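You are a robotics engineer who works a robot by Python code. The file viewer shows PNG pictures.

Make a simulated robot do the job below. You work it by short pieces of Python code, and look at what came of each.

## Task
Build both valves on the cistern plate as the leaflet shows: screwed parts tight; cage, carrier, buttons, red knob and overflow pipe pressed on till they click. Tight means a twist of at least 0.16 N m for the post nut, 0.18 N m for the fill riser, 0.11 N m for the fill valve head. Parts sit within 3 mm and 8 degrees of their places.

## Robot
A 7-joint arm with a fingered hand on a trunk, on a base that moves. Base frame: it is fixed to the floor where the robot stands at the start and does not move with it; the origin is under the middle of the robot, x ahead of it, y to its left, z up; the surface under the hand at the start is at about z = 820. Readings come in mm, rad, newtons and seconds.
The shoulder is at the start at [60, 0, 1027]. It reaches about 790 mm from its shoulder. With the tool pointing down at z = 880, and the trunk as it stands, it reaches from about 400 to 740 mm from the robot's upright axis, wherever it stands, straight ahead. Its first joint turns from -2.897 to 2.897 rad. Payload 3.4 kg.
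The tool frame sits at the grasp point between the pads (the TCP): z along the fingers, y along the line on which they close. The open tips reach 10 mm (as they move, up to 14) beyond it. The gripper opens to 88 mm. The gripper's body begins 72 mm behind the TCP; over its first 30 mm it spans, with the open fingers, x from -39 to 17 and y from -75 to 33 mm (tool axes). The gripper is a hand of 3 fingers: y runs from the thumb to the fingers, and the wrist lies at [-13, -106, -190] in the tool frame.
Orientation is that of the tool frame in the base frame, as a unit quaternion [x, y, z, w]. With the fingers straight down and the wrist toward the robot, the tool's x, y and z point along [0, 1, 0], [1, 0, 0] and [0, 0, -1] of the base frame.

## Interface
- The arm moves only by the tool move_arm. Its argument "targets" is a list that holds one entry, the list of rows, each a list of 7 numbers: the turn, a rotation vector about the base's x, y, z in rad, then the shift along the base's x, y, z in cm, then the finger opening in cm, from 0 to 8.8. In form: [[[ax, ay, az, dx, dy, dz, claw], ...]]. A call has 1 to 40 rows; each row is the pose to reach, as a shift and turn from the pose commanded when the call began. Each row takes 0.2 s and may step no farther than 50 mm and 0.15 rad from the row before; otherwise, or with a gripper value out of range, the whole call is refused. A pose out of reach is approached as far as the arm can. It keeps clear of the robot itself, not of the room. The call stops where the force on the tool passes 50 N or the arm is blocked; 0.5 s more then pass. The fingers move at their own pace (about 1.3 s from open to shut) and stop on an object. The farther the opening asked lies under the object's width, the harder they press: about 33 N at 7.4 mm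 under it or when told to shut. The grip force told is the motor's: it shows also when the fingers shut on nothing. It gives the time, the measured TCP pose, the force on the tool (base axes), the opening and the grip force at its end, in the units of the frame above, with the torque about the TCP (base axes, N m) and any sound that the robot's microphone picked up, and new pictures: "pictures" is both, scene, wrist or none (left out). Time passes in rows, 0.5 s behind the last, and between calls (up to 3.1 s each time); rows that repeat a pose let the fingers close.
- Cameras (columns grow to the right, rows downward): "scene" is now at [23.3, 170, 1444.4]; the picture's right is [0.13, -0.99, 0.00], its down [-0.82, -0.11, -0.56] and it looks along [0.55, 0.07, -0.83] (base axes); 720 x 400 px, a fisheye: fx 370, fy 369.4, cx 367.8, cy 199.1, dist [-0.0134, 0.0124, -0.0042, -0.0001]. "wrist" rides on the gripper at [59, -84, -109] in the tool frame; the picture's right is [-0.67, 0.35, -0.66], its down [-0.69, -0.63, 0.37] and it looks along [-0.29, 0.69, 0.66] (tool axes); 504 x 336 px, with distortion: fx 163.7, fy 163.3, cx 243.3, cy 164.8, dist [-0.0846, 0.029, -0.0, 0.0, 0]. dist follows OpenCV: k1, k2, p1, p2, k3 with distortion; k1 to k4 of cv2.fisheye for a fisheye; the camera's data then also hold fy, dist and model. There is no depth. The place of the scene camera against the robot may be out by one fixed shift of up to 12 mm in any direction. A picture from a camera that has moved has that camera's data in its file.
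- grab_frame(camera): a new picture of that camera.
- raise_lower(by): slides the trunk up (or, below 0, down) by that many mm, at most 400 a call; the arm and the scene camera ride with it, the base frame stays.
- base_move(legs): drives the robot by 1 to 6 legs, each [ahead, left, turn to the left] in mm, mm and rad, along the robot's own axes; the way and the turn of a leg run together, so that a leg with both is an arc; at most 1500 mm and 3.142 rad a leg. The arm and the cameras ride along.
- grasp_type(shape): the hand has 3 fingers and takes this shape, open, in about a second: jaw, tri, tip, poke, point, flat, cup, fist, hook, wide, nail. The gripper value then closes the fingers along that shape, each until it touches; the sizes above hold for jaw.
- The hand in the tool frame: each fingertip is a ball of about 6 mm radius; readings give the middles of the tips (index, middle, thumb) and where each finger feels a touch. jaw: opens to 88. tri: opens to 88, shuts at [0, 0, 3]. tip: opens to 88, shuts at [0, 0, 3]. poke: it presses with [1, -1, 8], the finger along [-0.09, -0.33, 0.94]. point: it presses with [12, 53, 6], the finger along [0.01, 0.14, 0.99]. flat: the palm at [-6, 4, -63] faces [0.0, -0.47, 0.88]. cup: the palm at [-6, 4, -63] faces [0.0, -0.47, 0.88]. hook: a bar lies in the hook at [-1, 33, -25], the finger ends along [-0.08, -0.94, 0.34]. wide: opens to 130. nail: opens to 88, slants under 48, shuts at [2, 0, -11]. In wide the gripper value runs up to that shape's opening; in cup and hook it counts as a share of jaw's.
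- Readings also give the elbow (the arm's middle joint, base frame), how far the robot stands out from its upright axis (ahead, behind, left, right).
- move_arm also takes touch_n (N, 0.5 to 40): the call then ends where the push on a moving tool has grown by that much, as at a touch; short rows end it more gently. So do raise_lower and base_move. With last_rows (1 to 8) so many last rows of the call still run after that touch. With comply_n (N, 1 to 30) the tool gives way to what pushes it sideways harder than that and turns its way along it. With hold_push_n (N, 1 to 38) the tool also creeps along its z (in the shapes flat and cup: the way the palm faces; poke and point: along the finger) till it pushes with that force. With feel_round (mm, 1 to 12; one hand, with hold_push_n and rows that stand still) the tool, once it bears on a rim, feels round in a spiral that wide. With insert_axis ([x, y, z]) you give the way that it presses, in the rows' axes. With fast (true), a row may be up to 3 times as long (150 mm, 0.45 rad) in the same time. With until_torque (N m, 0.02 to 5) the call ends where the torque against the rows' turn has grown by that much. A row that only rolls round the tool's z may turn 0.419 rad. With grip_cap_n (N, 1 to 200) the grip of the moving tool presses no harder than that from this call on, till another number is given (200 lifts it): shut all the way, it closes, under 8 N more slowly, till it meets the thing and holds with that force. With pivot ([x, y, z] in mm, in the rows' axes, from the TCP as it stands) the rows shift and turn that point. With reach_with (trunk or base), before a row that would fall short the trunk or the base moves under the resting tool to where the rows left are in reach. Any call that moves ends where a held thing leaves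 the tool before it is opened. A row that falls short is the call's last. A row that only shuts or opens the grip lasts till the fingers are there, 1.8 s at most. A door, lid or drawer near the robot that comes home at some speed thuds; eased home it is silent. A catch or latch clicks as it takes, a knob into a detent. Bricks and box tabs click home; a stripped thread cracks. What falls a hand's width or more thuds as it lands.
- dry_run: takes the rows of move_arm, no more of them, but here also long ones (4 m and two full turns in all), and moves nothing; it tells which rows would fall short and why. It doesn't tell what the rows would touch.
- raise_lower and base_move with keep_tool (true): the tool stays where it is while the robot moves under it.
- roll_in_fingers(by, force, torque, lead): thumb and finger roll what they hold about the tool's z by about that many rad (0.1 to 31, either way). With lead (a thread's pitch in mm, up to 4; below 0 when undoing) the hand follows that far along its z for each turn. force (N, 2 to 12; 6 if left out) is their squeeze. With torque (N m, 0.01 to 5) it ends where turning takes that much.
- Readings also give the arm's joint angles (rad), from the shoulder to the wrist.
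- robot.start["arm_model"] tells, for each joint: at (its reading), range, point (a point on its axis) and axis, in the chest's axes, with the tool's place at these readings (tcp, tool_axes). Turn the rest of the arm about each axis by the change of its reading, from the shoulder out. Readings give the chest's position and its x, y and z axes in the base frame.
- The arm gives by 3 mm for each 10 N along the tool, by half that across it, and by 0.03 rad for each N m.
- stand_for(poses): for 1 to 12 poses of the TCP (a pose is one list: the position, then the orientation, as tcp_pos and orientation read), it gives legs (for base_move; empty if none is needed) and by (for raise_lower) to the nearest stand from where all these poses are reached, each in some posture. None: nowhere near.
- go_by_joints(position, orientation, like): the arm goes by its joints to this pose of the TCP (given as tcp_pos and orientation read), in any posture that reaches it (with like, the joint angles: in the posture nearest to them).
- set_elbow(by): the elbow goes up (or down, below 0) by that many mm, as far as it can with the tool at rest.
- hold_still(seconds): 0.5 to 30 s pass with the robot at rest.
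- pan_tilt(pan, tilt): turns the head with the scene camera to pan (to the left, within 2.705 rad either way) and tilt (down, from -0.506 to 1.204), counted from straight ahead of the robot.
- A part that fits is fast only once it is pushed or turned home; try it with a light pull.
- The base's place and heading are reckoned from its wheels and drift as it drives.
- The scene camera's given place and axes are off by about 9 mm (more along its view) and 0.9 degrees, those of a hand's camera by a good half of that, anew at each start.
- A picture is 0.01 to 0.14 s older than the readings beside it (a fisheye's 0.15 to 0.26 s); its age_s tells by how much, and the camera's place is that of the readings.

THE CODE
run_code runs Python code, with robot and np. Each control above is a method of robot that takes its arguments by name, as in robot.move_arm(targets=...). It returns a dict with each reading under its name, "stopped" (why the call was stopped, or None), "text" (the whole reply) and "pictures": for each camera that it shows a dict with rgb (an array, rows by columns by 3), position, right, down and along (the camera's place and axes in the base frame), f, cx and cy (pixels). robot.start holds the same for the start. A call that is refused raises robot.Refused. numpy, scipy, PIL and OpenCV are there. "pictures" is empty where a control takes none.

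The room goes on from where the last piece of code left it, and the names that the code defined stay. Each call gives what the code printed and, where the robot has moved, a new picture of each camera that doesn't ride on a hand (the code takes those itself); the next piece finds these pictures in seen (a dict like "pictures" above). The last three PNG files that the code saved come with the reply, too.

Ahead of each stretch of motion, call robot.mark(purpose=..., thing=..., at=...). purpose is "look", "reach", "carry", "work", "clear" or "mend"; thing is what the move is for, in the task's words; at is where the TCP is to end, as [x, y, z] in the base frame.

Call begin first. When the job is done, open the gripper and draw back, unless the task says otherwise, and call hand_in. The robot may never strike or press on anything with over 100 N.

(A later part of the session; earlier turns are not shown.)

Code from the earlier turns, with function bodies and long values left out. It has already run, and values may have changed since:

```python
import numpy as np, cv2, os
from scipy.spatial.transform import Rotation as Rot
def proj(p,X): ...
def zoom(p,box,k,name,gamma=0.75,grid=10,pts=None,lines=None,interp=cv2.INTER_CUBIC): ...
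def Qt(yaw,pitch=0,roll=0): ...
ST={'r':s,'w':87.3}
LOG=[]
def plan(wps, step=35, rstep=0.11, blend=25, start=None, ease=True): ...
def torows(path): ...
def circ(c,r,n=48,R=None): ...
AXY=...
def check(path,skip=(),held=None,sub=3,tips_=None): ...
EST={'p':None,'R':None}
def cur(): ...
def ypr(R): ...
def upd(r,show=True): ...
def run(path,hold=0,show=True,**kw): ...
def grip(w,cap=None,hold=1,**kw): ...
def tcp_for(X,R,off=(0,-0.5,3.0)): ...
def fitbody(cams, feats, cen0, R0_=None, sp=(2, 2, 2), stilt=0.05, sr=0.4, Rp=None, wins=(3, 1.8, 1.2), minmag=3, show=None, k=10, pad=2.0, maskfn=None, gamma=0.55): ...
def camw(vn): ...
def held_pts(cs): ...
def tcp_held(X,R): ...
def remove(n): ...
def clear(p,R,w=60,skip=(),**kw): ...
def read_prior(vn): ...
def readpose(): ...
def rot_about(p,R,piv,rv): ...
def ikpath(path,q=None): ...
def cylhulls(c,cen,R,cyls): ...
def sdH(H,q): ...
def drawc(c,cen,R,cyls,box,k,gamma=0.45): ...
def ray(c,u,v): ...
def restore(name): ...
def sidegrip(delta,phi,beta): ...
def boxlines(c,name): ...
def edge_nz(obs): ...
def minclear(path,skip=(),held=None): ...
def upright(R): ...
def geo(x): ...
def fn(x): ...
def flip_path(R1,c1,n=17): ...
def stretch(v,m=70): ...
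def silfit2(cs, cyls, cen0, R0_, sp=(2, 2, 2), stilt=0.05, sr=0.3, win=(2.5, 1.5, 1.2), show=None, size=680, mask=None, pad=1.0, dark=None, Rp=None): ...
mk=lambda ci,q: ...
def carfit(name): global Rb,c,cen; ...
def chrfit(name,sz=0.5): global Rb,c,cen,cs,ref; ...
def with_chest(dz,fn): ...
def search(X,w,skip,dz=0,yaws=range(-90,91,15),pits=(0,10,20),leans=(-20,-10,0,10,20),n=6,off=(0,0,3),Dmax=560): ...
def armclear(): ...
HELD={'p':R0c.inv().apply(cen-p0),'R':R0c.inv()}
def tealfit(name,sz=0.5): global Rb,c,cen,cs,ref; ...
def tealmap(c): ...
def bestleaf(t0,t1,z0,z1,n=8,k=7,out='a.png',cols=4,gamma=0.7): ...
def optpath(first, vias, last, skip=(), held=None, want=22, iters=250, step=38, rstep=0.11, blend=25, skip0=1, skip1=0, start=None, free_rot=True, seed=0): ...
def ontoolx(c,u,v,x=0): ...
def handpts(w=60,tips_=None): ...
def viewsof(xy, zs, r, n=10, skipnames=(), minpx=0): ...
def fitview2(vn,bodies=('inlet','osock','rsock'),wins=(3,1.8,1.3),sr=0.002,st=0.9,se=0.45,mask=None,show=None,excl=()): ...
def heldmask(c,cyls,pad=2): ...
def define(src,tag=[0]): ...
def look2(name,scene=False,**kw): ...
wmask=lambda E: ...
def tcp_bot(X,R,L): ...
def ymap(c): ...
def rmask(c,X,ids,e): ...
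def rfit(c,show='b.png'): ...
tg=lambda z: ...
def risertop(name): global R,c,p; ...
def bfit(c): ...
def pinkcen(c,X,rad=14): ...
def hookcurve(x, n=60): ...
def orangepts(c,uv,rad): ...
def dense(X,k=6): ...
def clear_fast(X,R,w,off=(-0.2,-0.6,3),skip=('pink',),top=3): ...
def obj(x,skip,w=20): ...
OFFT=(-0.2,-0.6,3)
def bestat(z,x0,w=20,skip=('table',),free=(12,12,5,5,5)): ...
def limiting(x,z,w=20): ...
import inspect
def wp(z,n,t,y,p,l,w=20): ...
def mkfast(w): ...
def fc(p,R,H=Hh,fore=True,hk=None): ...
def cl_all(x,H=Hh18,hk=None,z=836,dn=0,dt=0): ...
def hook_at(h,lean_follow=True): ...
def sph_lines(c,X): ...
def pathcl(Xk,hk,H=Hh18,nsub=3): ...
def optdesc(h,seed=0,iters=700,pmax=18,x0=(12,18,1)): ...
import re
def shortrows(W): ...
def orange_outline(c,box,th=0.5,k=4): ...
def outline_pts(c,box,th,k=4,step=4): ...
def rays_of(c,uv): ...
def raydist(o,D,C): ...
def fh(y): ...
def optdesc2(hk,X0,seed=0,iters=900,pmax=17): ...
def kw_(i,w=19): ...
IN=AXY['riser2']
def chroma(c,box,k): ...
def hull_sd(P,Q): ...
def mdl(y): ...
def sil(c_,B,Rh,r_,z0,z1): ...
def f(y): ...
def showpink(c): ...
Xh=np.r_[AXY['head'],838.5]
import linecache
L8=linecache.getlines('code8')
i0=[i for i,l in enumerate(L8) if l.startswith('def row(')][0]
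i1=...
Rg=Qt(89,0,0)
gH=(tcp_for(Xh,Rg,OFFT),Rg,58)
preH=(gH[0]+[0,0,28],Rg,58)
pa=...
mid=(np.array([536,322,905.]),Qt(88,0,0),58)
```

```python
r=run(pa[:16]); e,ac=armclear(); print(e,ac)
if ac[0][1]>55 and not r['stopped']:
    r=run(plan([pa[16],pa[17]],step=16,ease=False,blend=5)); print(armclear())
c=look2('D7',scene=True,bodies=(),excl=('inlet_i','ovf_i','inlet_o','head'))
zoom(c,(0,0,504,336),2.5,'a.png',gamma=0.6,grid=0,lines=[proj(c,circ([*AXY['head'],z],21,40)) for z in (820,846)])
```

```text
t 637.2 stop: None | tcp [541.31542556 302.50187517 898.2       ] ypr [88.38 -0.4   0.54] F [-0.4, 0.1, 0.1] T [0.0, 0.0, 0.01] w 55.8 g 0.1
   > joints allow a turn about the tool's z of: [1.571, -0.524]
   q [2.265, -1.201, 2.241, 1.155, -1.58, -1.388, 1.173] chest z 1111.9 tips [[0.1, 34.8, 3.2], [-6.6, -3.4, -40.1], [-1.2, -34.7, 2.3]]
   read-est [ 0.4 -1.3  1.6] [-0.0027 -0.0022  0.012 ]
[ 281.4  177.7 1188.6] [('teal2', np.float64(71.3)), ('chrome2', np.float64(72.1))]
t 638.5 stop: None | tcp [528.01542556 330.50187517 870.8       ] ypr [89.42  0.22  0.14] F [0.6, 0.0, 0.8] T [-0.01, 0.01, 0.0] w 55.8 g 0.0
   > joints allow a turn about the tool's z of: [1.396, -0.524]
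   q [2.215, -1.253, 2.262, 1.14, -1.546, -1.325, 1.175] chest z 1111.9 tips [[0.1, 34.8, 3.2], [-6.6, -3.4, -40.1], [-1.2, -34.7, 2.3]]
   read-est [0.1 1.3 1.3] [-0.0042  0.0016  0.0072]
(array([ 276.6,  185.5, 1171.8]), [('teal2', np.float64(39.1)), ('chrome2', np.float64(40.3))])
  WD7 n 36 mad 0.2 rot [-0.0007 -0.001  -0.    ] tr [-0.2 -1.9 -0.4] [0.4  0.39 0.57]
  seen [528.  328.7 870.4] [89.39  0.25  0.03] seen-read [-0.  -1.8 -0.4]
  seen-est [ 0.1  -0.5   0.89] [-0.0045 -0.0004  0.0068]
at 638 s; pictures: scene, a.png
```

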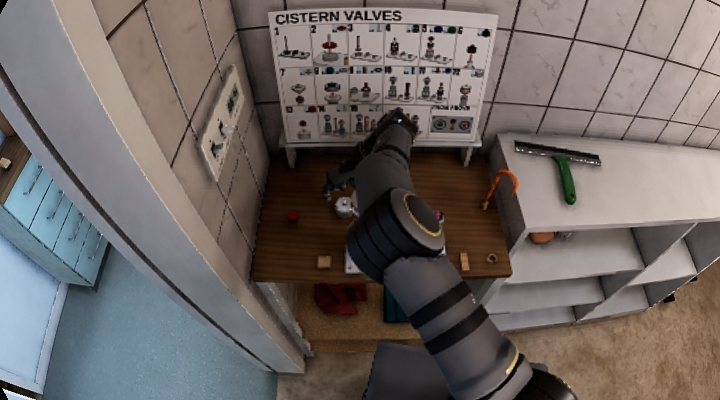

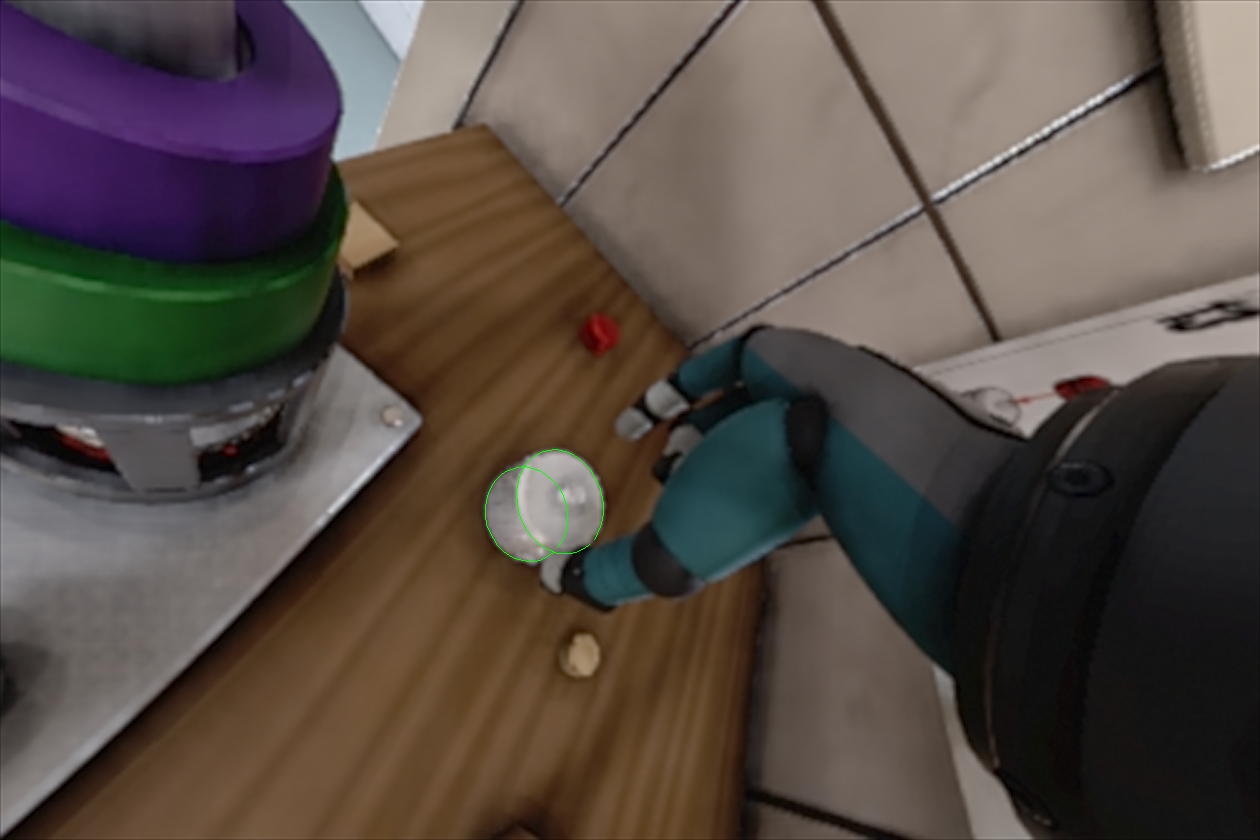

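```python
HF=[('rim',0,21.0,'all'),('side',-24,-3,21.1),('rim',-26.2,21.0,'near')]
cen,_=fitbody([c],HF,np.r_[AXY['head'],846.0],sp=(2,2,0.4),stilt=0.003,sr=0.3)
Xh=np.r_[cen[:2],838.8]; Rg=Qt(89.3,0,0); pg=tcp_for(Xh,Rg,(-0.2,-0.3,3))
pa=plan([(pg,Rg,56)],step=11,ease=False); print(check(pa,skip=('head',)))
r=run(pa,touch_n=5); print(armclear())
c=look2('E7',bodies=(),excl=('inlet_i','ovf_i','inlet_o','head'))
cen,_=fitbody([c],HF,np.r_[cen[:2],846.0],sp=(2,2,0.4),stilt=0.003,sr=0.3,show='a.png')
p,R=cur(); print('head top in tool',R.inv().apply(cen-p).round(2))
```

```text
fit n [79] mad 0.2 cen [527.99 328.84 845.86] [0.16 0.3  0.4 ] tilt deg(x,y) [-0.1 -0. ] [0.2 0.2] dr [-0.05  0.07 -0.15]
rows 3 D 519 522 [('table', (13.5, 2)), ('carrier2', (16.8, 0)), ('chrome2', (21.7, 0)), ('ovf', (25.8, 2)), ('nut2', (26.0, 1))] | every row is in reach
(13.5, True)
t 640.3 stop: None | tcp [528.01542556 330.80187517 841.        ] ypr [89.29 -0.35  0.08] F [0.3, 0.0, -0.2] T [0.01, -0.02, 0.0] w 55.8 g 0.1
   > joints allow a turn about the tool's z of: [1.396, -0.349]
   q [2.25, -1.307, 2.318, 1.107, -1.534, -1.279, 1.143] chest z 1113.4 tips [[-0.3, 34.4, 3.7], [-6.6, -3.4, -40.1], [-0.4, -34.7, 1.7]]
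   read-est [ 0.3  1.7 -0.8] [ 0.0058  0.0026 -0.0002]
(array([ 279.5,  188.9, 1157.3]), [('chrome2', np.float64(18.0)), ('teal2', np.float64(18.6))])
  WE7 n 36 mad 0.14 rot [-0.0011 -0.0012  0.001 ] tr [ 1.2 -1.5 -0.5] [0.36 0.38 0.52]
  seen [528.7 329.7 840. ] [89.4  -0.18  0.04] seen-read [ 0.7 -1.1 -1. ]
  seen-est [ 1.01  0.61 -1.82] [0.0029 0.0014 0.0018]
  fit n [69] mad 0.13 cen [528.27 329.3  845.7 ] [0.2  0.44 0.47] tilt deg(x,y) [-0. -0.] [0.2 0.2] dr [-0.1   0.1  -0.41]
head top in tool [ 0.55 -0.27 -5.73]
at 640 s; pictures: scene, a.png
```

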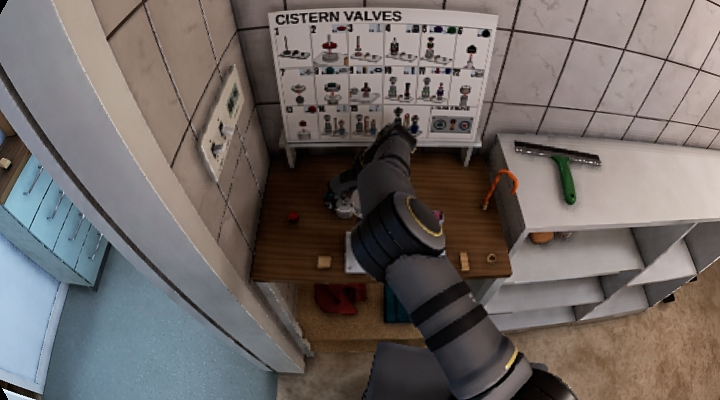

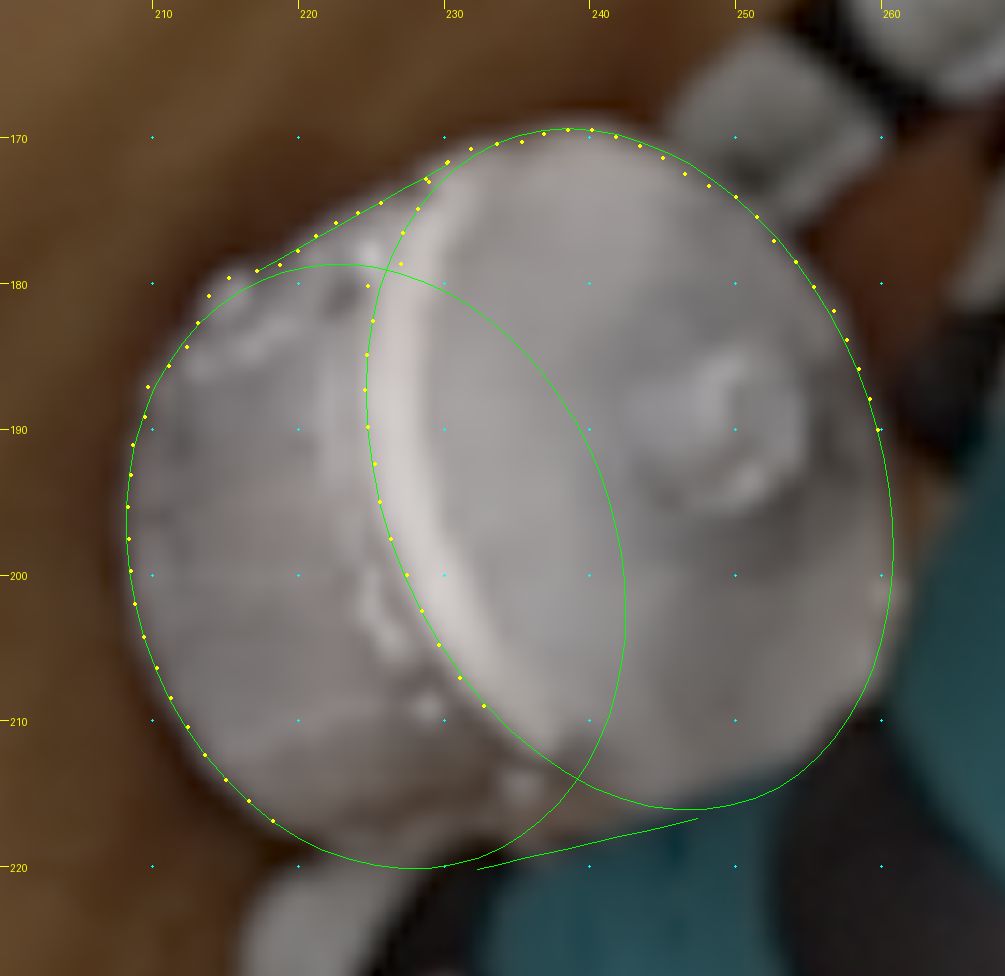

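```python
r=grip(31,cap=4,hold=1)
p,R=cur()
robot.mark(purpose='carry',thing='fill valve head (white)',at=[461.6,129.6,975.0])
r=run([(p+[0,0,4],R,31),(p+[0.5,0,11],R,31),(p+[2,-1,19],R,31)])
c=look2('F7',bodies=(),excl=('inlet_i','ovf_i','inlet_o','head'))
p,R=cur()
cen,Rh=fitbody([c],HF,p+R.apply([0.3,-0.3,-5.7]),sp=(1,0.6,1),Rp=R,stilt=0.06,sr=0.25,show='a.png')
print('head top in tool',R.inv().apply(cen-p).round(2),(R.inv()*Rh).apply([0,0,1]).round(3))
```

```text
t 641.8 stop: None | tcp [528.01542556 330.70187517 841.4       ] ypr [89.29 -0.24  0.09] F [-0.5, 0.0, 0.3] T [0.0, 0.0, 0.0] w 37.0 g 3.8
   > mean force: [0.03, 0.01, -0.17]
   > touch: [[-0.6, 18.8, 3.2], -, [-0.4, -22.0, 2.7]]
   > joints allow a turn about the tool's z of: [1.396, -0.349]
   q [2.25, -1.307, 2.316, 1.108, -1.534, -1.281, 1.143] chest z 1113.4 tips [[-0.9, 23.1, 2.7], [-7.4, -3.1, -45.2], [-0.3, -26.0, 3.2]]
   read-est [-0.7  1.   1.4] [ 0.0009  0.001  -0.002 ]
t 642.9 stop: None | tcp [530.61542556 328.30187517 861.5       ] ypr [89.29 -0.24  0.09] F [-0.5, 0.4, -0.6] T [-0.02, 0.04, 0.0] w 36.8 g 4.1
   > touch: [[-0.3, 18.9, 2.7], -, [-0.3, -22.2, 3.0]]
   > joints allow a turn about the tool's z of: [1.396, -0.349]
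   q [2.239, -1.272, 2.292, 1.122, -1.548, -1.309, 1.162] chest z 1113.4 tips [[-0.9, 23.1, 2.7], [-7.8, -2.9, -46.2], [-0.3, -26.0, 3.2]]
   read-est [-0.1 -0.4  2.5] [ 0.0009  0.001  -0.002 ]
  WF7 n 29 mad 0.37 rot [-0.0006 -0.0012 -0.0004] tr [-0.  -1.3 -0.5] [0.44 0.4  0.58]
  seen [530.4 327.7 860. ] [89.26 -0.17  0.04] seen-read [-0.2 -0.6 -1.5]
  seen-est [-0.36 -1.    1.05] [-0.0001 -0.0001 -0.0025]
  fit n [53] mad 0.15 cen [529.38 327.59 865.77] [0.3  0.46 0.53] tilt deg(x,y) [-2.8  2.1] [0.9 0.8] dr [-0.23 -0.01  0.11]
head top in tool [ 1.01  0.13 -5.75] [ 0.041  0.049 -0.998]
at 643 s; pictures: scene, a.png
```

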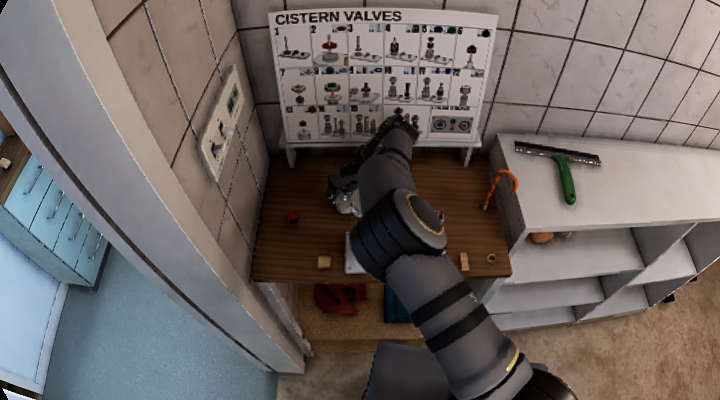

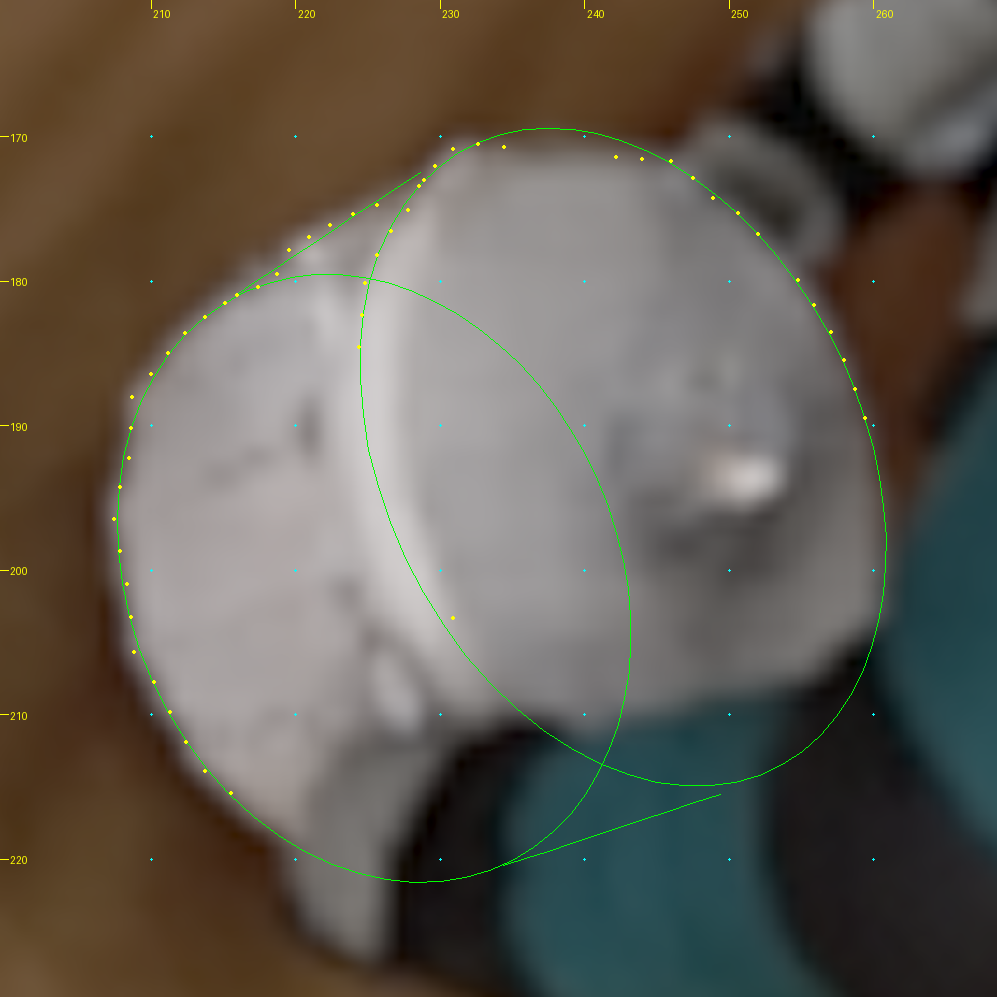

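```python
remove('head')
HELD['p']=np.array([0.3,-1.4,20.5]); HELD['R']=Rot.from_euler('x',np.pi)
hp=held_pts([(21.2,0,26.3),(3.6,26,34)])
Rr=Qt(32,0,0); hov=(tcp_held(np.r_[IN,971.5],Rr),Rr,31)
pa=optpath([(np.array([538,314,885.]),Qt(88,0,0),31)],[(np.array([546,280,935.]),(80,1,1),31),(np.array([515,205,1010.]),(55,1,3),31)],[(hov[0]+[4,8,18],Qt(35,0,0),31),hov],held=hp,want=25,iters=220,step=27,rstep=0.1,skip0=2,skip1=2)
print(check(pa,held=hp)); print([round(clear(p,R,w,held=hp,top=1)[0][0][1]) for p,R,w in pa]); print(ikpath(pa).round(2)[-1])
```

```text
vias [[518.0, 265.0, 928.0, 71.0, 1.0, 2.0], [474.0, 162.0, 1015.0, 45.0, 1.0, -0.0]] min clear 25.0 len 436
rows 13 D 309 520 [('pink2', (14.2, 12)), ('riser2', (14.5, 12)), ('carrier2', (22.6, 0)), ('table', (23.9, 0)), ('chrome2', (25.9, 1))] | every row is in reach
(14.2, True)
[23, 25, 28, 36, 35, 32, 32, 35, 27, 25, 22, 16, 14]
[ 1.72 -1.47  1.35  2.26 -1.08 -1.73  1.61]
at 643 s; pictures: scene
```

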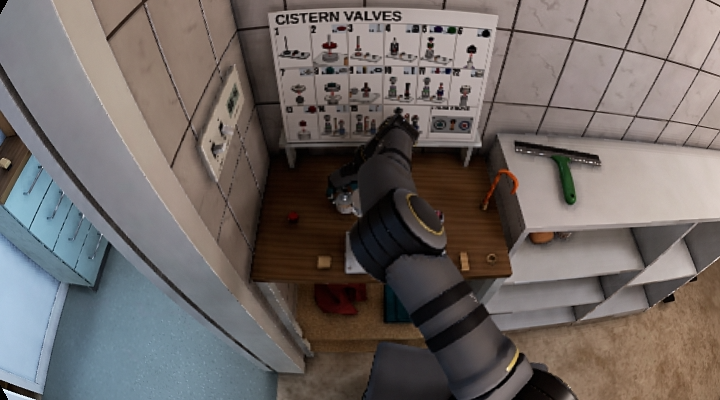

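```python
robot.mark(purpose='carry',thing='fill valve head (white)',at=[float(v) for v in hov[0].round()])
r=run(pa)
def hmask(E): 
    return ~((E[:,0]>200)&(E[:,0]<268)&(E[:,1]>163)&(E[:,1]<228))
c=look2('G7',bodies=('osock','rsock','riser2'),excl=('inlet_i','ovf_i','inlet_o','head'),mask=hmask,show='b.png')
p,R=cur()
cen,Rh=fitbody([c],HF,p+R.apply([0.3,-1.4,-5.7]),sp=(1,0.4,1),Rp=R,stilt=0.06,sr=0.25,show='a.png')
print('head top in tool',R.inv().apply(cen-p).round(2),(R.inv()*Rh).apply([0,0,1]).round(3),'bottom-riser',(cen+Rh.apply([0,0,-26.2])-[*IN,958.2]).round(2))
```

```text
t 646.0 stop: None | tcp [462.21542556 132.10187517 993.9       ] ypr [32.18  0.06 -0.15] F [-0.6, -0.1, -0.2] T [0.01, -0.02, -0.01] w 36.9 g 3.4
   > touch: [[0.2, 19.0, 2.2], -, [0.3, -21.9, 2.3]]
   > joints allow a turn about the tool's z of: [1.047, -5.411]
   q [1.602, -0.567, 1.6, 2.258, -1.649, -0.911, 1.449] chest z 1113.2 tips [[0.3, 23.1, 3.1], [-7.2, -2.8, -46.7], [0.5, -27.1, 1.9]]
   read-est [-0.6  1.7  1.9] [-0.0026 -0.0011  0.0031]
  WG7 n 150 mad 0.15 rot [ 0.0053  0.0014 -0.0018] tr [ 0.4 -1.5 -0.7] [0.45 0.31 0.39]
  seen [462.7 130.2 992.9] [32.03 -0.12  0.14] seen-read [ 0.5 -1.9 -1. ]
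  seen-est [-0.11 -0.13  0.86] [0.0032 0.0002 0.0005]
  fit n [63] mad 0.19 cen [461.03 130.33 998.26] [0.48 0.21 0.5 ] tilt deg(x,y) [-3.6 -0.9] [0.6 0.9] dr [-0.59  0.14 -0.04]
head top in tool [ 1.25 -1.12 -5.39] [ 0.035 -0.053 -0.998] bottom-riser [ 1.06  1.12 13.91]
at 646 s; pictures: scene, b.png, a.png
```

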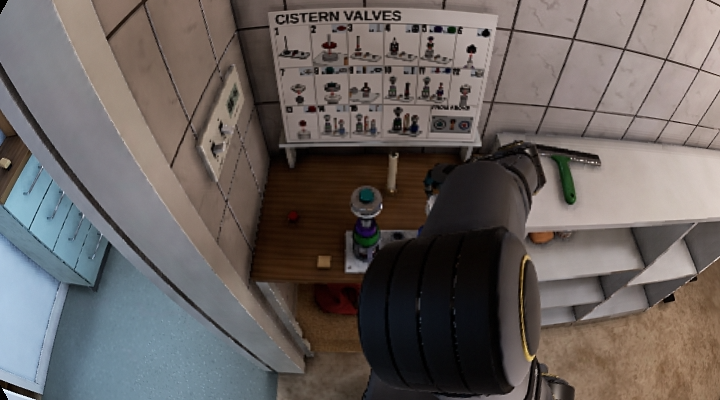

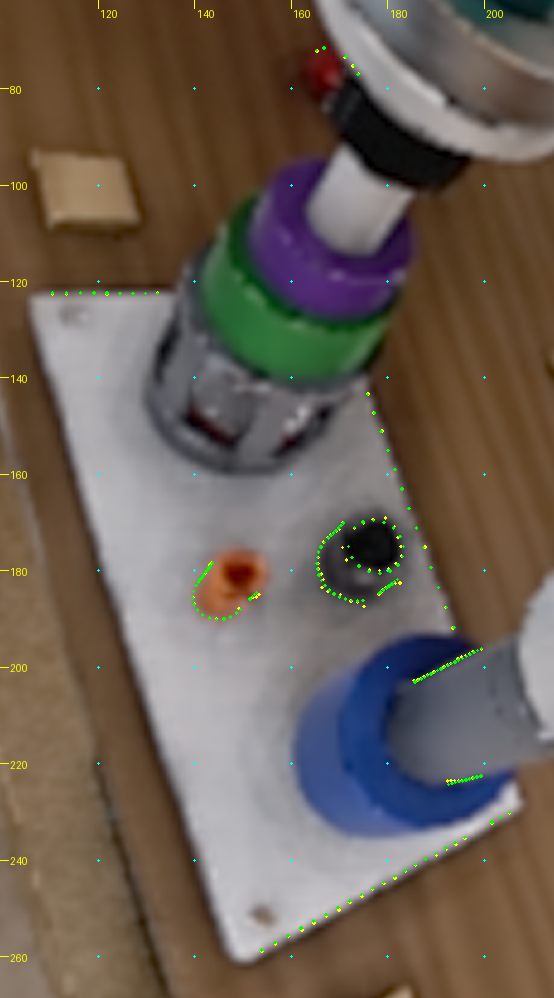

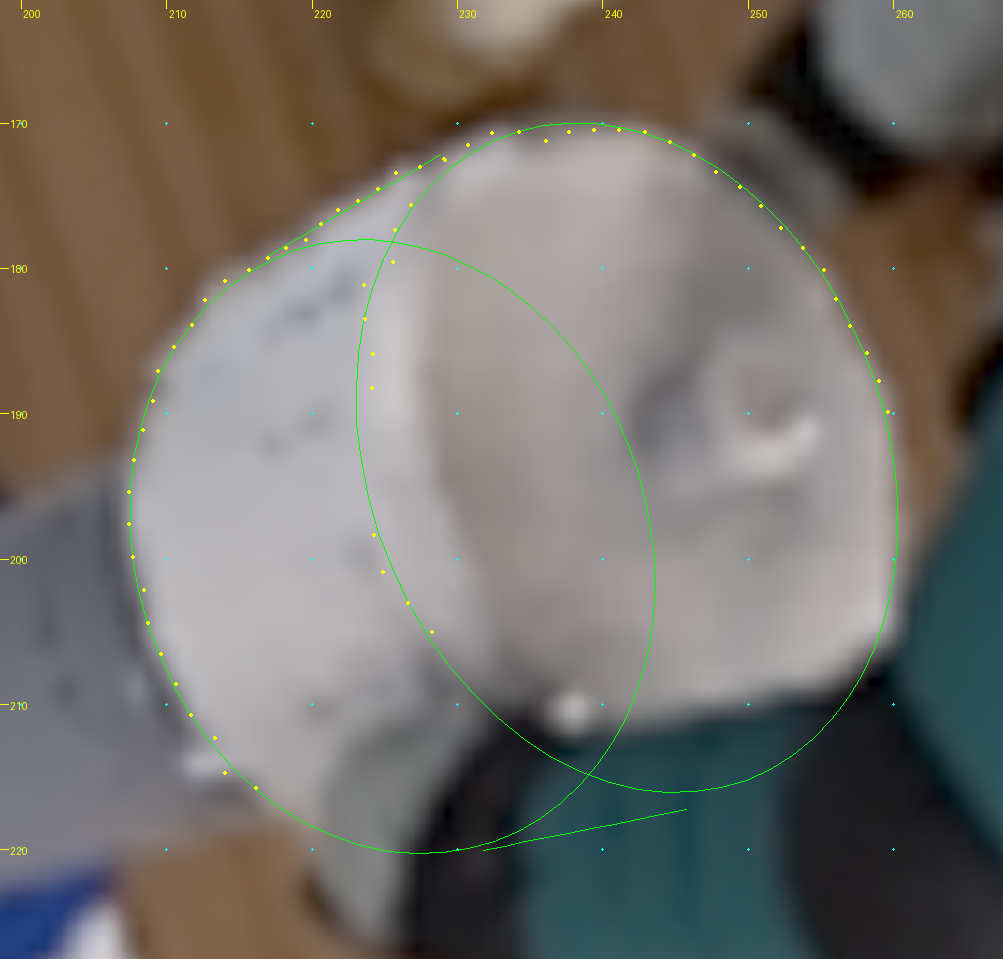

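```python
HF2=[('rim',-0.5,20.6,'far'),('side',-24,-4,21.1),('rim',-26.0,20.9,'near')]
def mk_(c,X,ids,e): return ~((e[:,0]>244)&(e[:,0]<254)&(e[:,1]<178))
for vn in ('WE7','WF7','WG7'):
    c_=camw(vn); p_,R_=c_['pose']
    ce,Rh=fitbody([c_],HF2,p_+R_.apply([0.4,-0.3 if vn=='WE7' else -1.3,-5.7]),sp=(1,0.4,0.6),Rp=R_,stilt=0.03,sr=0.08,maskfn=mk_,wins=(2,1.5,1.2))
    Bt=R_.inv().apply(ce+Rh.apply([0,0,-26.2])-p_)
    print(vn,'top',R_.inv().apply(ce-p_).round(2),'bottom',Bt.round(2),'axis',(R_.inv()*Rh).apply([0,0,1]).round(3))
print('bottom-riser',(ce+Rh.apply([0,0,-26.2])-[*IN,958.2]).round(2))
```

```text
  fit n [43] mad 0.13 cen [528.02 329.09 846.24] [0.21 0.3  0.51] tilt deg(x,y) [-0.5 -1.2] [1.4 0.8] dr [ 0.02 -0.01  0.04]
WE7 top [ 0.84 -0.41 -6.27] bottom [ 0.49  0.01 19.93] axis [ 0.014 -0.016 -1.   ]
  fit n [42] mad 0.22 cen [529.26 326.03 866.08] [0.29 0.34 0.56] tilt deg(x,y) [-2.6 -2.4] [1.8 0.9] dr [0.02 0.   0.02]
WF7 top [ 1.46 -1.37 -6.06] bottom [ 0.06 -0.64 20.09] axis [ 0.053 -0.028 -0.998]
  fit n [44] mad 0.19 cen [460.67 130.19 998.72] [0.38 0.22 0.48] tilt deg(x,y) [-3.7 -1.3] [0.8 1.7] dr [-0.01  0.03  0.03]
WG7 top [ 1.41 -1.47 -5.86] bottom [ 0.57  0.1  20.28] axis [ 0.032 -0.06  -0.998]
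bottom-riser [ 0.77  1.18 14.38]
at 646 s; pictures: none, as the robot has not moved
```

```python
p,R=cur(); d=np.array([-0.7,-0.8,0])
pa=[(p+d+[0,0,-z],R,31) for z in (3,7,10.5,13,15,17,19,21,23,25,27)]
r=run(pa,touch_n=3.0)
c=look2('H7',bodies=('osock','rsock','riser2'),excl=('inlet_i','ovf_i','inlet_o','head'),mask=hmask)
p,R=cur()
ce,Rh=fitbody([c],HF2,p+R.apply([0.4,-1.3,-5.7]),sp=(1,0.6,1.2),Rp=R,stilt=0.05,sr=0.08,maskfn=mk_,wins=(3,1.8,1.2),show='a.png')
print('top',R.inv().apply(ce-p).round(2),'axis',Rh.apply([0,0,1]).round(3),'bottom-riser',(ce+Rh.apply([0,0,-26.2])-[*IN,958.2]).round(2))
```

```text
t 648.3 stop: stopped in row 9: the force on the tool changed by as much as was asked; the commanded pose now lies on the row's line, as far along as the tool got | tcp [461.71542556 129.30187517 974.7       ] ypr [32.18  0.06 -0.15] F [1.1, 0.6, 0.7] T [0.0, -0.05, -0.02] w 37.6 g 4.0
   > touch: [[-0.1, 19.7, 3.5], -, [0.1, -21.7, 2.4]]
   > joints allow a turn about the tool's z of: [1.047, -5.411]
   > stopped in row 9: the force on the tool changed by as much as was asked; the commanded pose now lies on the row's line, as far along as the tool got
   q [1.67, -0.578, 1.686, 2.278, -1.581, -0.89, 1.377] chest z 1113.1 tips [[0.3, 23.1, 3.1], [-7.2, -2.8, -46.7], [0.6, -25.4, 1.9]]
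  WH7 n 124 mad 0.22 rot [ 0.0045  0.0015 -0.0023] tr [ 0.6 -0.9 -0.2] [0.44 0.38 0.38]
  seen [461.8 129.1 974.4] [32.03 -0.06  0.09] seen-read [ 0.1 -0.2 -0.3]
  seen-est [ 0.06 -0.22 -0.33] [ 0.0045  0.0014 -0.0026]
  fit n [44] mad 0.14 cen [460.16 128.99 981.45] [0.39 0.22 0.67] tilt deg(x,y) [-2.6 -1.4] [0.9 2. ] dr [ 0.02 -0.01  0.01]
top [ 1.09 -1.2  -7.08] axis [-0.045 -0.025  0.999] bottom-riser [-0.25  0.05 -2.92]
at 648 s; pictures: scene, a.png
```

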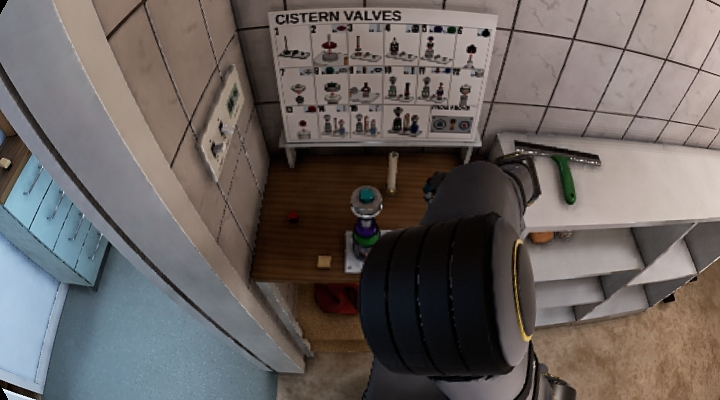

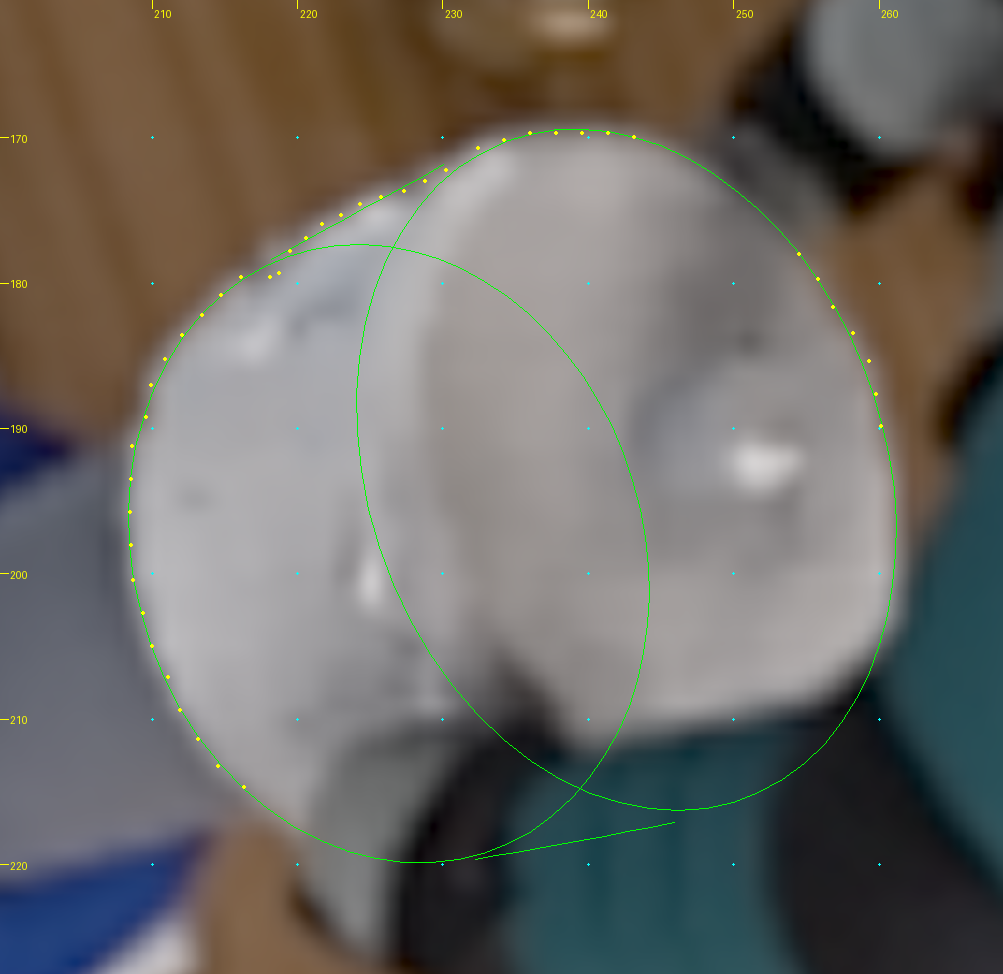

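```python
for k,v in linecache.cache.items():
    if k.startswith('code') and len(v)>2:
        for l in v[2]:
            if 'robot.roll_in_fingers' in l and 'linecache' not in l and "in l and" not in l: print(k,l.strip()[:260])
for L_ in LOG:
    if 'roll' in L_['text']: print(L_['clock'],L_['tcp_pos'],L_['width'],[l for l in L_['text'].split('\n') if 'roll' in l or 'heard' in l])
```

```text
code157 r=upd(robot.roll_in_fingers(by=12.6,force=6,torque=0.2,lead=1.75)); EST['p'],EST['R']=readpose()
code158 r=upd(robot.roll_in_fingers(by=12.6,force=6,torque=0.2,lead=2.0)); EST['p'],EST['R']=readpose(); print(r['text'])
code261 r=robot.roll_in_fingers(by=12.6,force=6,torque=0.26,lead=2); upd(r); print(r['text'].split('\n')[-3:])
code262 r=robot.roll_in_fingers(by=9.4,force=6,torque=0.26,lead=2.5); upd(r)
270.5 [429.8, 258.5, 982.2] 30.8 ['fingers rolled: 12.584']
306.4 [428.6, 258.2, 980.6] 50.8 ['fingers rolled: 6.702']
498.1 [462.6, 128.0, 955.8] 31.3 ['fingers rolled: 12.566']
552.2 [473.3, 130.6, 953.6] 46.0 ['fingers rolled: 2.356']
at 648 s; pictures: none, as the robot has not moved
```

```python
robot.mark(purpose='work',thing='fill valve head (screw it on)',at=[461.6,129.6,969.0])
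r=robot.roll_in_fingers(by=12.6,force=6,torque=0.15,lead=2.5); upd(r); EST['p'],EST['R']=readpose(); ST['w']=r['width']
c=look2('I7',bodies=('osock','rsock','riser2'),excl=('inlet_i','ovf_i','inlet_o','head'),mask=hmask)
def headtop(c,z0,show='a.png'):
    ce,Rh=fitbody([c],HF2,np.r_[IN,z0],sp=(0.5,0.5,3),stilt=0.03,sr=0.1,maskfn=mk_,wins=(4,2.5,1.5,1.2),show=show)
    print('head top',(ce-[*IN,0]).round(2),'axis',Rh.apply([0,0,1]).round(3)); return ce
ce=headtop(c,cur()[0][2]+7)
```

```text
t 694.0 stop: None | tcp [461.51542556 131.50187517 970.6       ] ypr [32.18  0.06 -0.15] F [0.2, 0.2, -0.2] T [-0.01, -0.02, 0.0] w 46.8 g 0.2
   > fingers rolled: 12.566
   > strokes: 23
   q [1.686, -0.583, 1.707, 2.283, -1.562, -0.887, 1.36] chest z 1113.2 tips [[8.8, 27.2, 3.4], [-6.8, -3.1, -39.9], [-8.3, -28.6, 1.7]]
  WI7 n 126 mad 0.17 rot [ 0.0032  0.0014 -0.0033] tr [ 0.2 -2.3 -1. ] [0.43 0.36 0.36]
  seen [461.3 129.7 969.5] [32.02  0.01  0.05] seen-read [-0.3 -1.8 -1.1]
  seen-est [-0.26 -1.83 -1.08] [ 0.0031  0.0017 -0.0027]
  fit n [47] mad 0.19 cen [460.59 129.62 975.31] [0.49 0.23 0.63] tilt deg(x,y) [-3.   0.4] [0.8 1.8] dr [ 0.03 -0.07  0.09]
head top [ -1.01   0.02 975.31] axis [-0.052  0.008  0.999]
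at 694 s; pictures: scene, a.png
```

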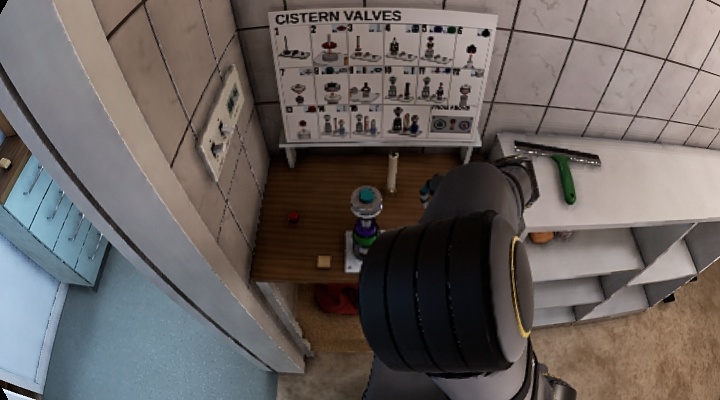

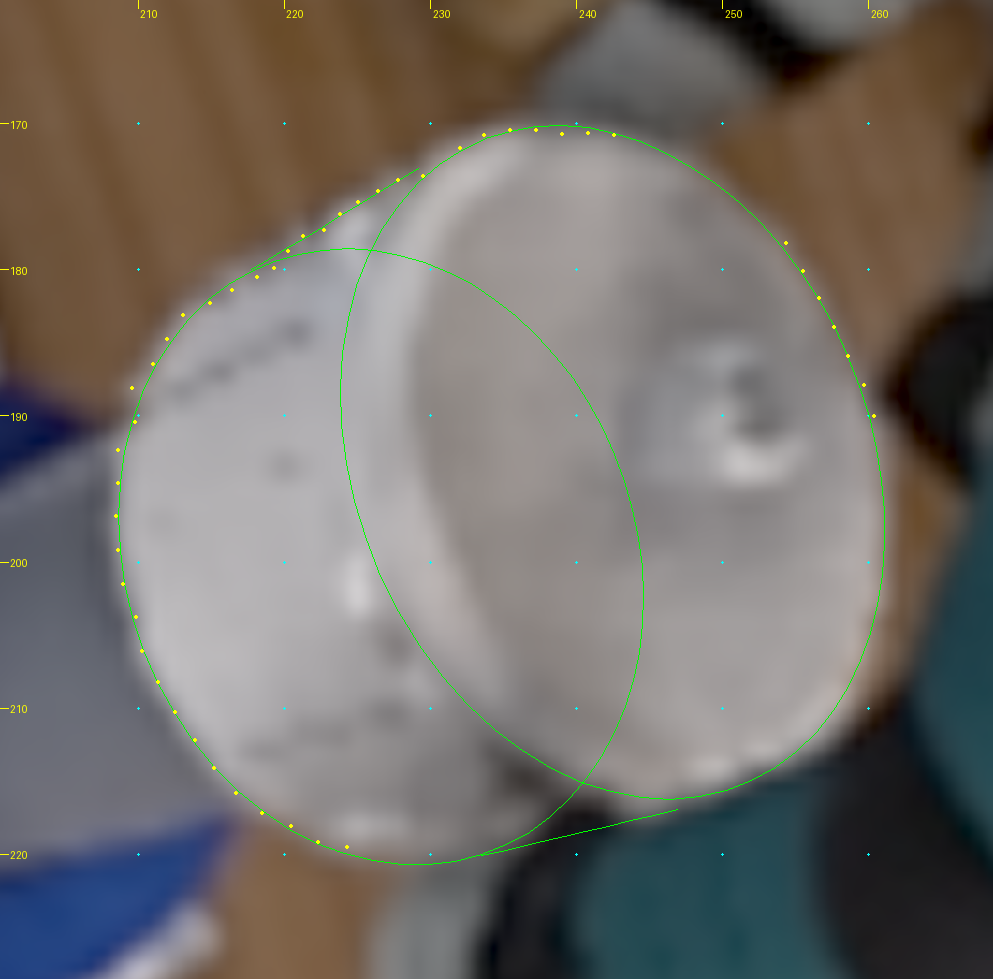

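```python
r=robot.roll_in_fingers(by=9.4,force=6,torque=0.15,lead=3.0); upd(r); EST['p'],EST['R']=readpose(); ST['w']=r['width']
c=look2('J7',bodies=('osock','rsock','riser2'),excl=('inlet_i','ovf_i','inlet_o','head'),mask=hmask)
ce=headtop(c,cur()[0][2]+6)
```

```text
t 717.4 stop: the twist at the wrist rose to the torque asked for | tcp [461.11542556 130.90187517 968.2       ] ypr [32.07 -0.21  0.09] F [0.0, -0.2, -0.6] T [0.01, 0.03, -0.02] w 59.8 g 0.1
   > fingers rolled: 2.496
   > strokes: 5
   > stopped: the twist at the wrist rose to the torque asked for
   q [1.693, -0.579, 1.717, 2.288, -1.55, -0.883, 1.347] chest z 1113.2 tips [[-0.3, 35.9, 4.1], [-6.8, -3.1, -39.9], [0.6, -36.0, 1.9]]
  WJ7 n 124 mad 0.22 rot [ 0.0026  0.0013 -0.0022] tr [ 0.5 -1.  -0.6] [0.43 0.35 0.37]
  seen [461.  129.9 967.8] [31.99 -0.24  0.23] seen-read [-0.1 -1.  -0.4]
  seen-est [-0.12 -1.04 -0.35] [ 0.0022  0.0014 -0.0015]
  fit n [43] mad 0.13 cen [461.11 129.32 975.13] [0.39 0.23 0.68] tilt deg(x,y) [-0.  -1.4] [0.8 1.4] dr [ 0.05 -0.01  0.03]
head top [ -0.49  -0.28 975.13] axis [-0.    -0.025  1.   ]
at 717 s; pictures: scene, a.png
```

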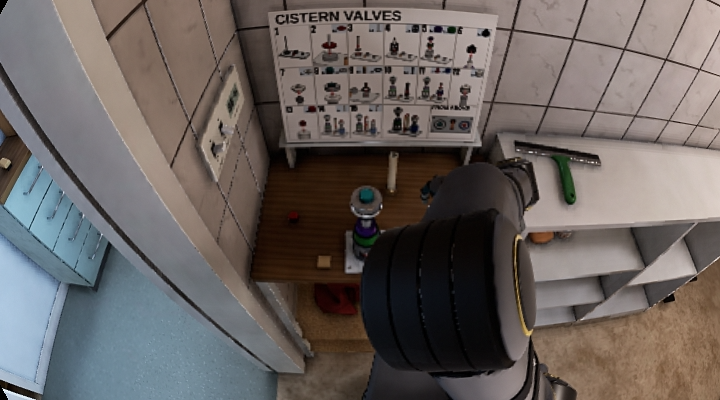

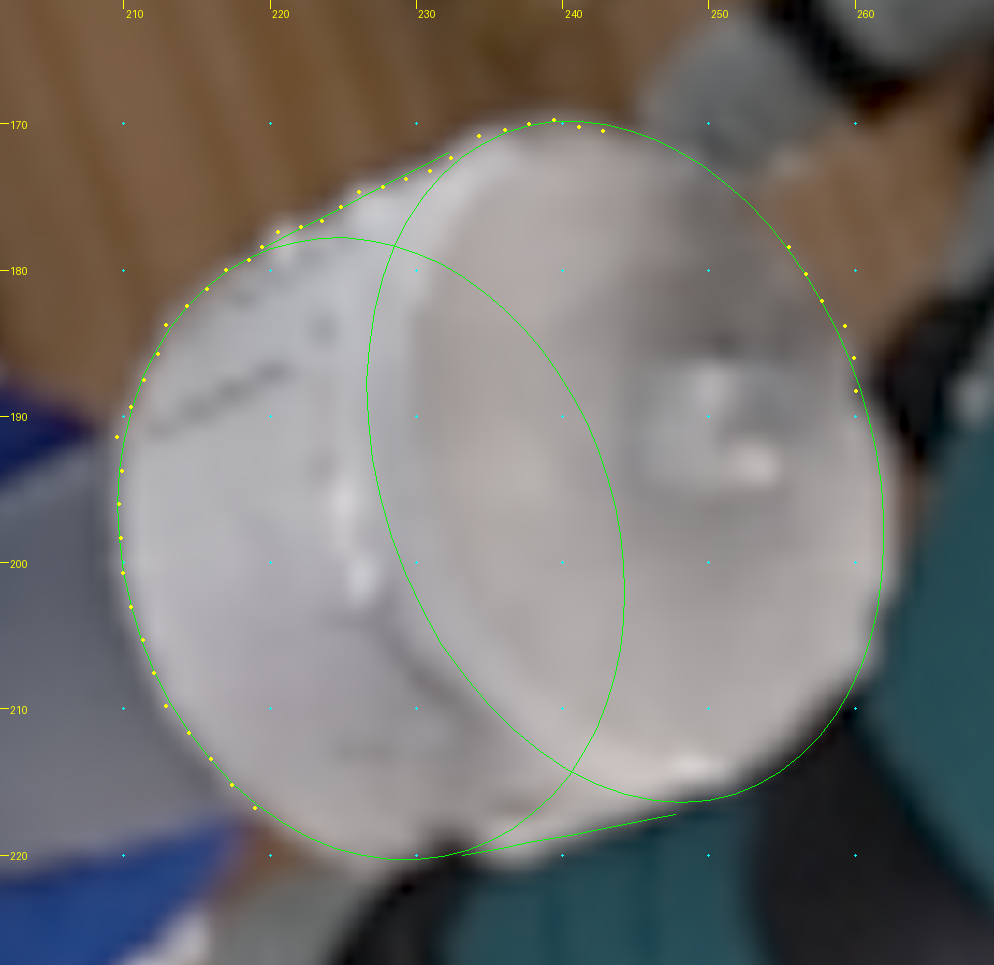

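```python
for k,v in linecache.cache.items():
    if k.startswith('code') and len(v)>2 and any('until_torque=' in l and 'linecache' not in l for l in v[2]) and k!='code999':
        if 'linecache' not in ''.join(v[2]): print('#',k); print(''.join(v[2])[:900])
for L_ in LOG:
    if 552<L_['clock']<575 or 306<L_['clock']<318: print(L_['clock'],L_['stopped'] and L_['stopped'][:50],L_['wrist_torque'],L_['width'],L_['grasp_force'],[l for l in L_['text'].split('\n') if 'mean' in l])
```

```text
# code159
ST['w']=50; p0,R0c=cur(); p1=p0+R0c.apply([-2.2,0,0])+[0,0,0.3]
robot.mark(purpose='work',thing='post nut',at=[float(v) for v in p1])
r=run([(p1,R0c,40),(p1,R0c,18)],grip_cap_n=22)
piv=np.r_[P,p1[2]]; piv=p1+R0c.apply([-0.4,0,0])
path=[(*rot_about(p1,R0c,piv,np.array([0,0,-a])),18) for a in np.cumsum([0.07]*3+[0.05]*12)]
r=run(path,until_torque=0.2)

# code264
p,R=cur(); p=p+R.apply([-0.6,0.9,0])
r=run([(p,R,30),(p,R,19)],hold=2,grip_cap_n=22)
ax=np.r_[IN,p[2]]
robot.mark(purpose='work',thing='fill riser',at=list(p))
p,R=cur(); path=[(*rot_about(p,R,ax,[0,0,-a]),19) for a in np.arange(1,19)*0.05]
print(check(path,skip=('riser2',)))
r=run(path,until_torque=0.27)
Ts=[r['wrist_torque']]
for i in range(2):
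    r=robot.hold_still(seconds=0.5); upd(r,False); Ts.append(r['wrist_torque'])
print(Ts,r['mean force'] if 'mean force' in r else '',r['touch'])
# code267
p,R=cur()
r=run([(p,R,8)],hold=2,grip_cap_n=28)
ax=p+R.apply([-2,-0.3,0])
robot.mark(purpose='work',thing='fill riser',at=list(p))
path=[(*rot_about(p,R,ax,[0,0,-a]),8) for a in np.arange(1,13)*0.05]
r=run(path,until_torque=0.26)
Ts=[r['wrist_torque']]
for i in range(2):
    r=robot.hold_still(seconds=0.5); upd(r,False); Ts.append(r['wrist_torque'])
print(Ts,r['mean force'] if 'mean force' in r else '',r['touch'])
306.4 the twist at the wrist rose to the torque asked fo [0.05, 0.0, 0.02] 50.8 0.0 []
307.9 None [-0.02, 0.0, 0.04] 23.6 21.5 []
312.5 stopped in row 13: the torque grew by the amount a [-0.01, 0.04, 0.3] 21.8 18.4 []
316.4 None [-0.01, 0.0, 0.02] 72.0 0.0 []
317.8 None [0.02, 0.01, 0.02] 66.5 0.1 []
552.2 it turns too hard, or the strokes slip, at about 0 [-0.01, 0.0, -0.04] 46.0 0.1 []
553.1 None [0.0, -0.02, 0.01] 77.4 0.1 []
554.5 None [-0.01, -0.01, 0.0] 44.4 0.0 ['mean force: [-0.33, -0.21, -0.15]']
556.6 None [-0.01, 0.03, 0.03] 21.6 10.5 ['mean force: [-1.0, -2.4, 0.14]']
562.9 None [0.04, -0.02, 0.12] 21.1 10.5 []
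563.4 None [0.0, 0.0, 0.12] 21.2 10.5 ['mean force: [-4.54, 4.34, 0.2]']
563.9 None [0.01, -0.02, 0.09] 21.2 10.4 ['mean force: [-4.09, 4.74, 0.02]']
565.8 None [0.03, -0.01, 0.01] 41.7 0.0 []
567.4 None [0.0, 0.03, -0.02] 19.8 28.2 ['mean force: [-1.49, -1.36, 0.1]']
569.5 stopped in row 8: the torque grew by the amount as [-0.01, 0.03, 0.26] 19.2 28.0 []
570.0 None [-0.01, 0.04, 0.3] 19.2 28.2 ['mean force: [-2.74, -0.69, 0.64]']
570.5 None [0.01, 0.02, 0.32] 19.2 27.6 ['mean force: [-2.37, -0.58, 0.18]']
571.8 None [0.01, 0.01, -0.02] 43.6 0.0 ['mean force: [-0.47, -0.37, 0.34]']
at 717 s; pictures: none, as the robot has not moved
```

```python
p,R=cur(); p=np.r_[IN+R.apply([0.2,0.8,0])[:2],p[2]+0.5]
r=run([(p,R,48),(p,R,24)],hold=1,grip_cap_n=16)
ax=np.r_[IN,p[2]]
robot.mark(purpose='work',thing='fill valve head (check it is tight)',at=[float(v) for v in p.round()])
path=[(*rot_about(p,R,ax,[0,0,-a]),24) for a in np.arange(1,17)*0.03]
print(check(path,skip=('riser2','pink2')))
r=run(path,until_torque=0.135)
Ts=[r['wrist_torque']]
for i in range(2):
    r=robot.hold_still(seconds=0.5); upd(r,False); Ts.append(r['wrist_torque'])
print(Ts,r.get('mean force'),r.get('touch'))
```

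```text
t 719.5 stop: None | tcp [460.71542556 132.20187517 969.7       ] ypr [32.18 -0.26 -0.02] F [-2.3, 1.8, 0.3] T [0.02, -0.01, 0.1] w 33.7 g 16.1
   > mean force: [-0.86, 0.39, 0.27]
   > touch: [[-0.8, 19.4, 3.1], -, [-0.2, -22.9, 2.8]]
   > joints allow a turn about the tool's z of: [1.047, -5.411]
   q [1.696, -0.581, 1.723, 2.285, -1.55, -0.885, 1.347] chest z 1113.2 tips [[-0.5, 22.5, 2.6], [-6.8, -2.2, -48.7], [-2.0, -25.7, 3.3]]
   read-est [-1.3  1.9  1.4] [-0.0029 -0.0033  0.0033]
rows 16 D 281 302 [('blue2', (69.1, 0)), ('carrier2', (75.3, 0)), ('chrome2', (76.9, 0)), ('nut2', (89.2, 0)), ('teal2', (90.6, 0))] | every row is in reach
(69.1, True)
t 722.5 stop: stopped in row 9: the torque grew by the amount asked; the commanded pose is now the measured one | tcp [462.01542556 132.50187517 968.7       ] ypr [19.71 -0.21 -0.15] F [1.2, -1.1, -0.6] T [0.04, -0.03, 0.25] w 33.5 g 16.2
   > touch: [[1.0, 18.5, 3.1], -, [-2.5, -22.4, 2.4]]
   > joints allow a turn about the tool's z of: [0.873, -5.76]
   > stopped in row 9: the torque grew by the amount asked; the commanded pose is now the measured one
   q [1.55, -0.599, 1.642, 2.34, -1.497, -0.737, 1.534] chest z 1113.2 tips [[1.0, 21.8, 2.6], [-6.8, -2.2, -48.7], [-2.0, -27.1, 2.2]]
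[[0.04, -0.03, 0.25], [0.01, -0.06, 0.25], [0.08, -0.02, 0.23]] [0.92, -0.72, -0.26] [[0.5, 18.6, 3.2], None, [-0.5, -22.3, 2.1]]
at 724 s; pictures: scene
```

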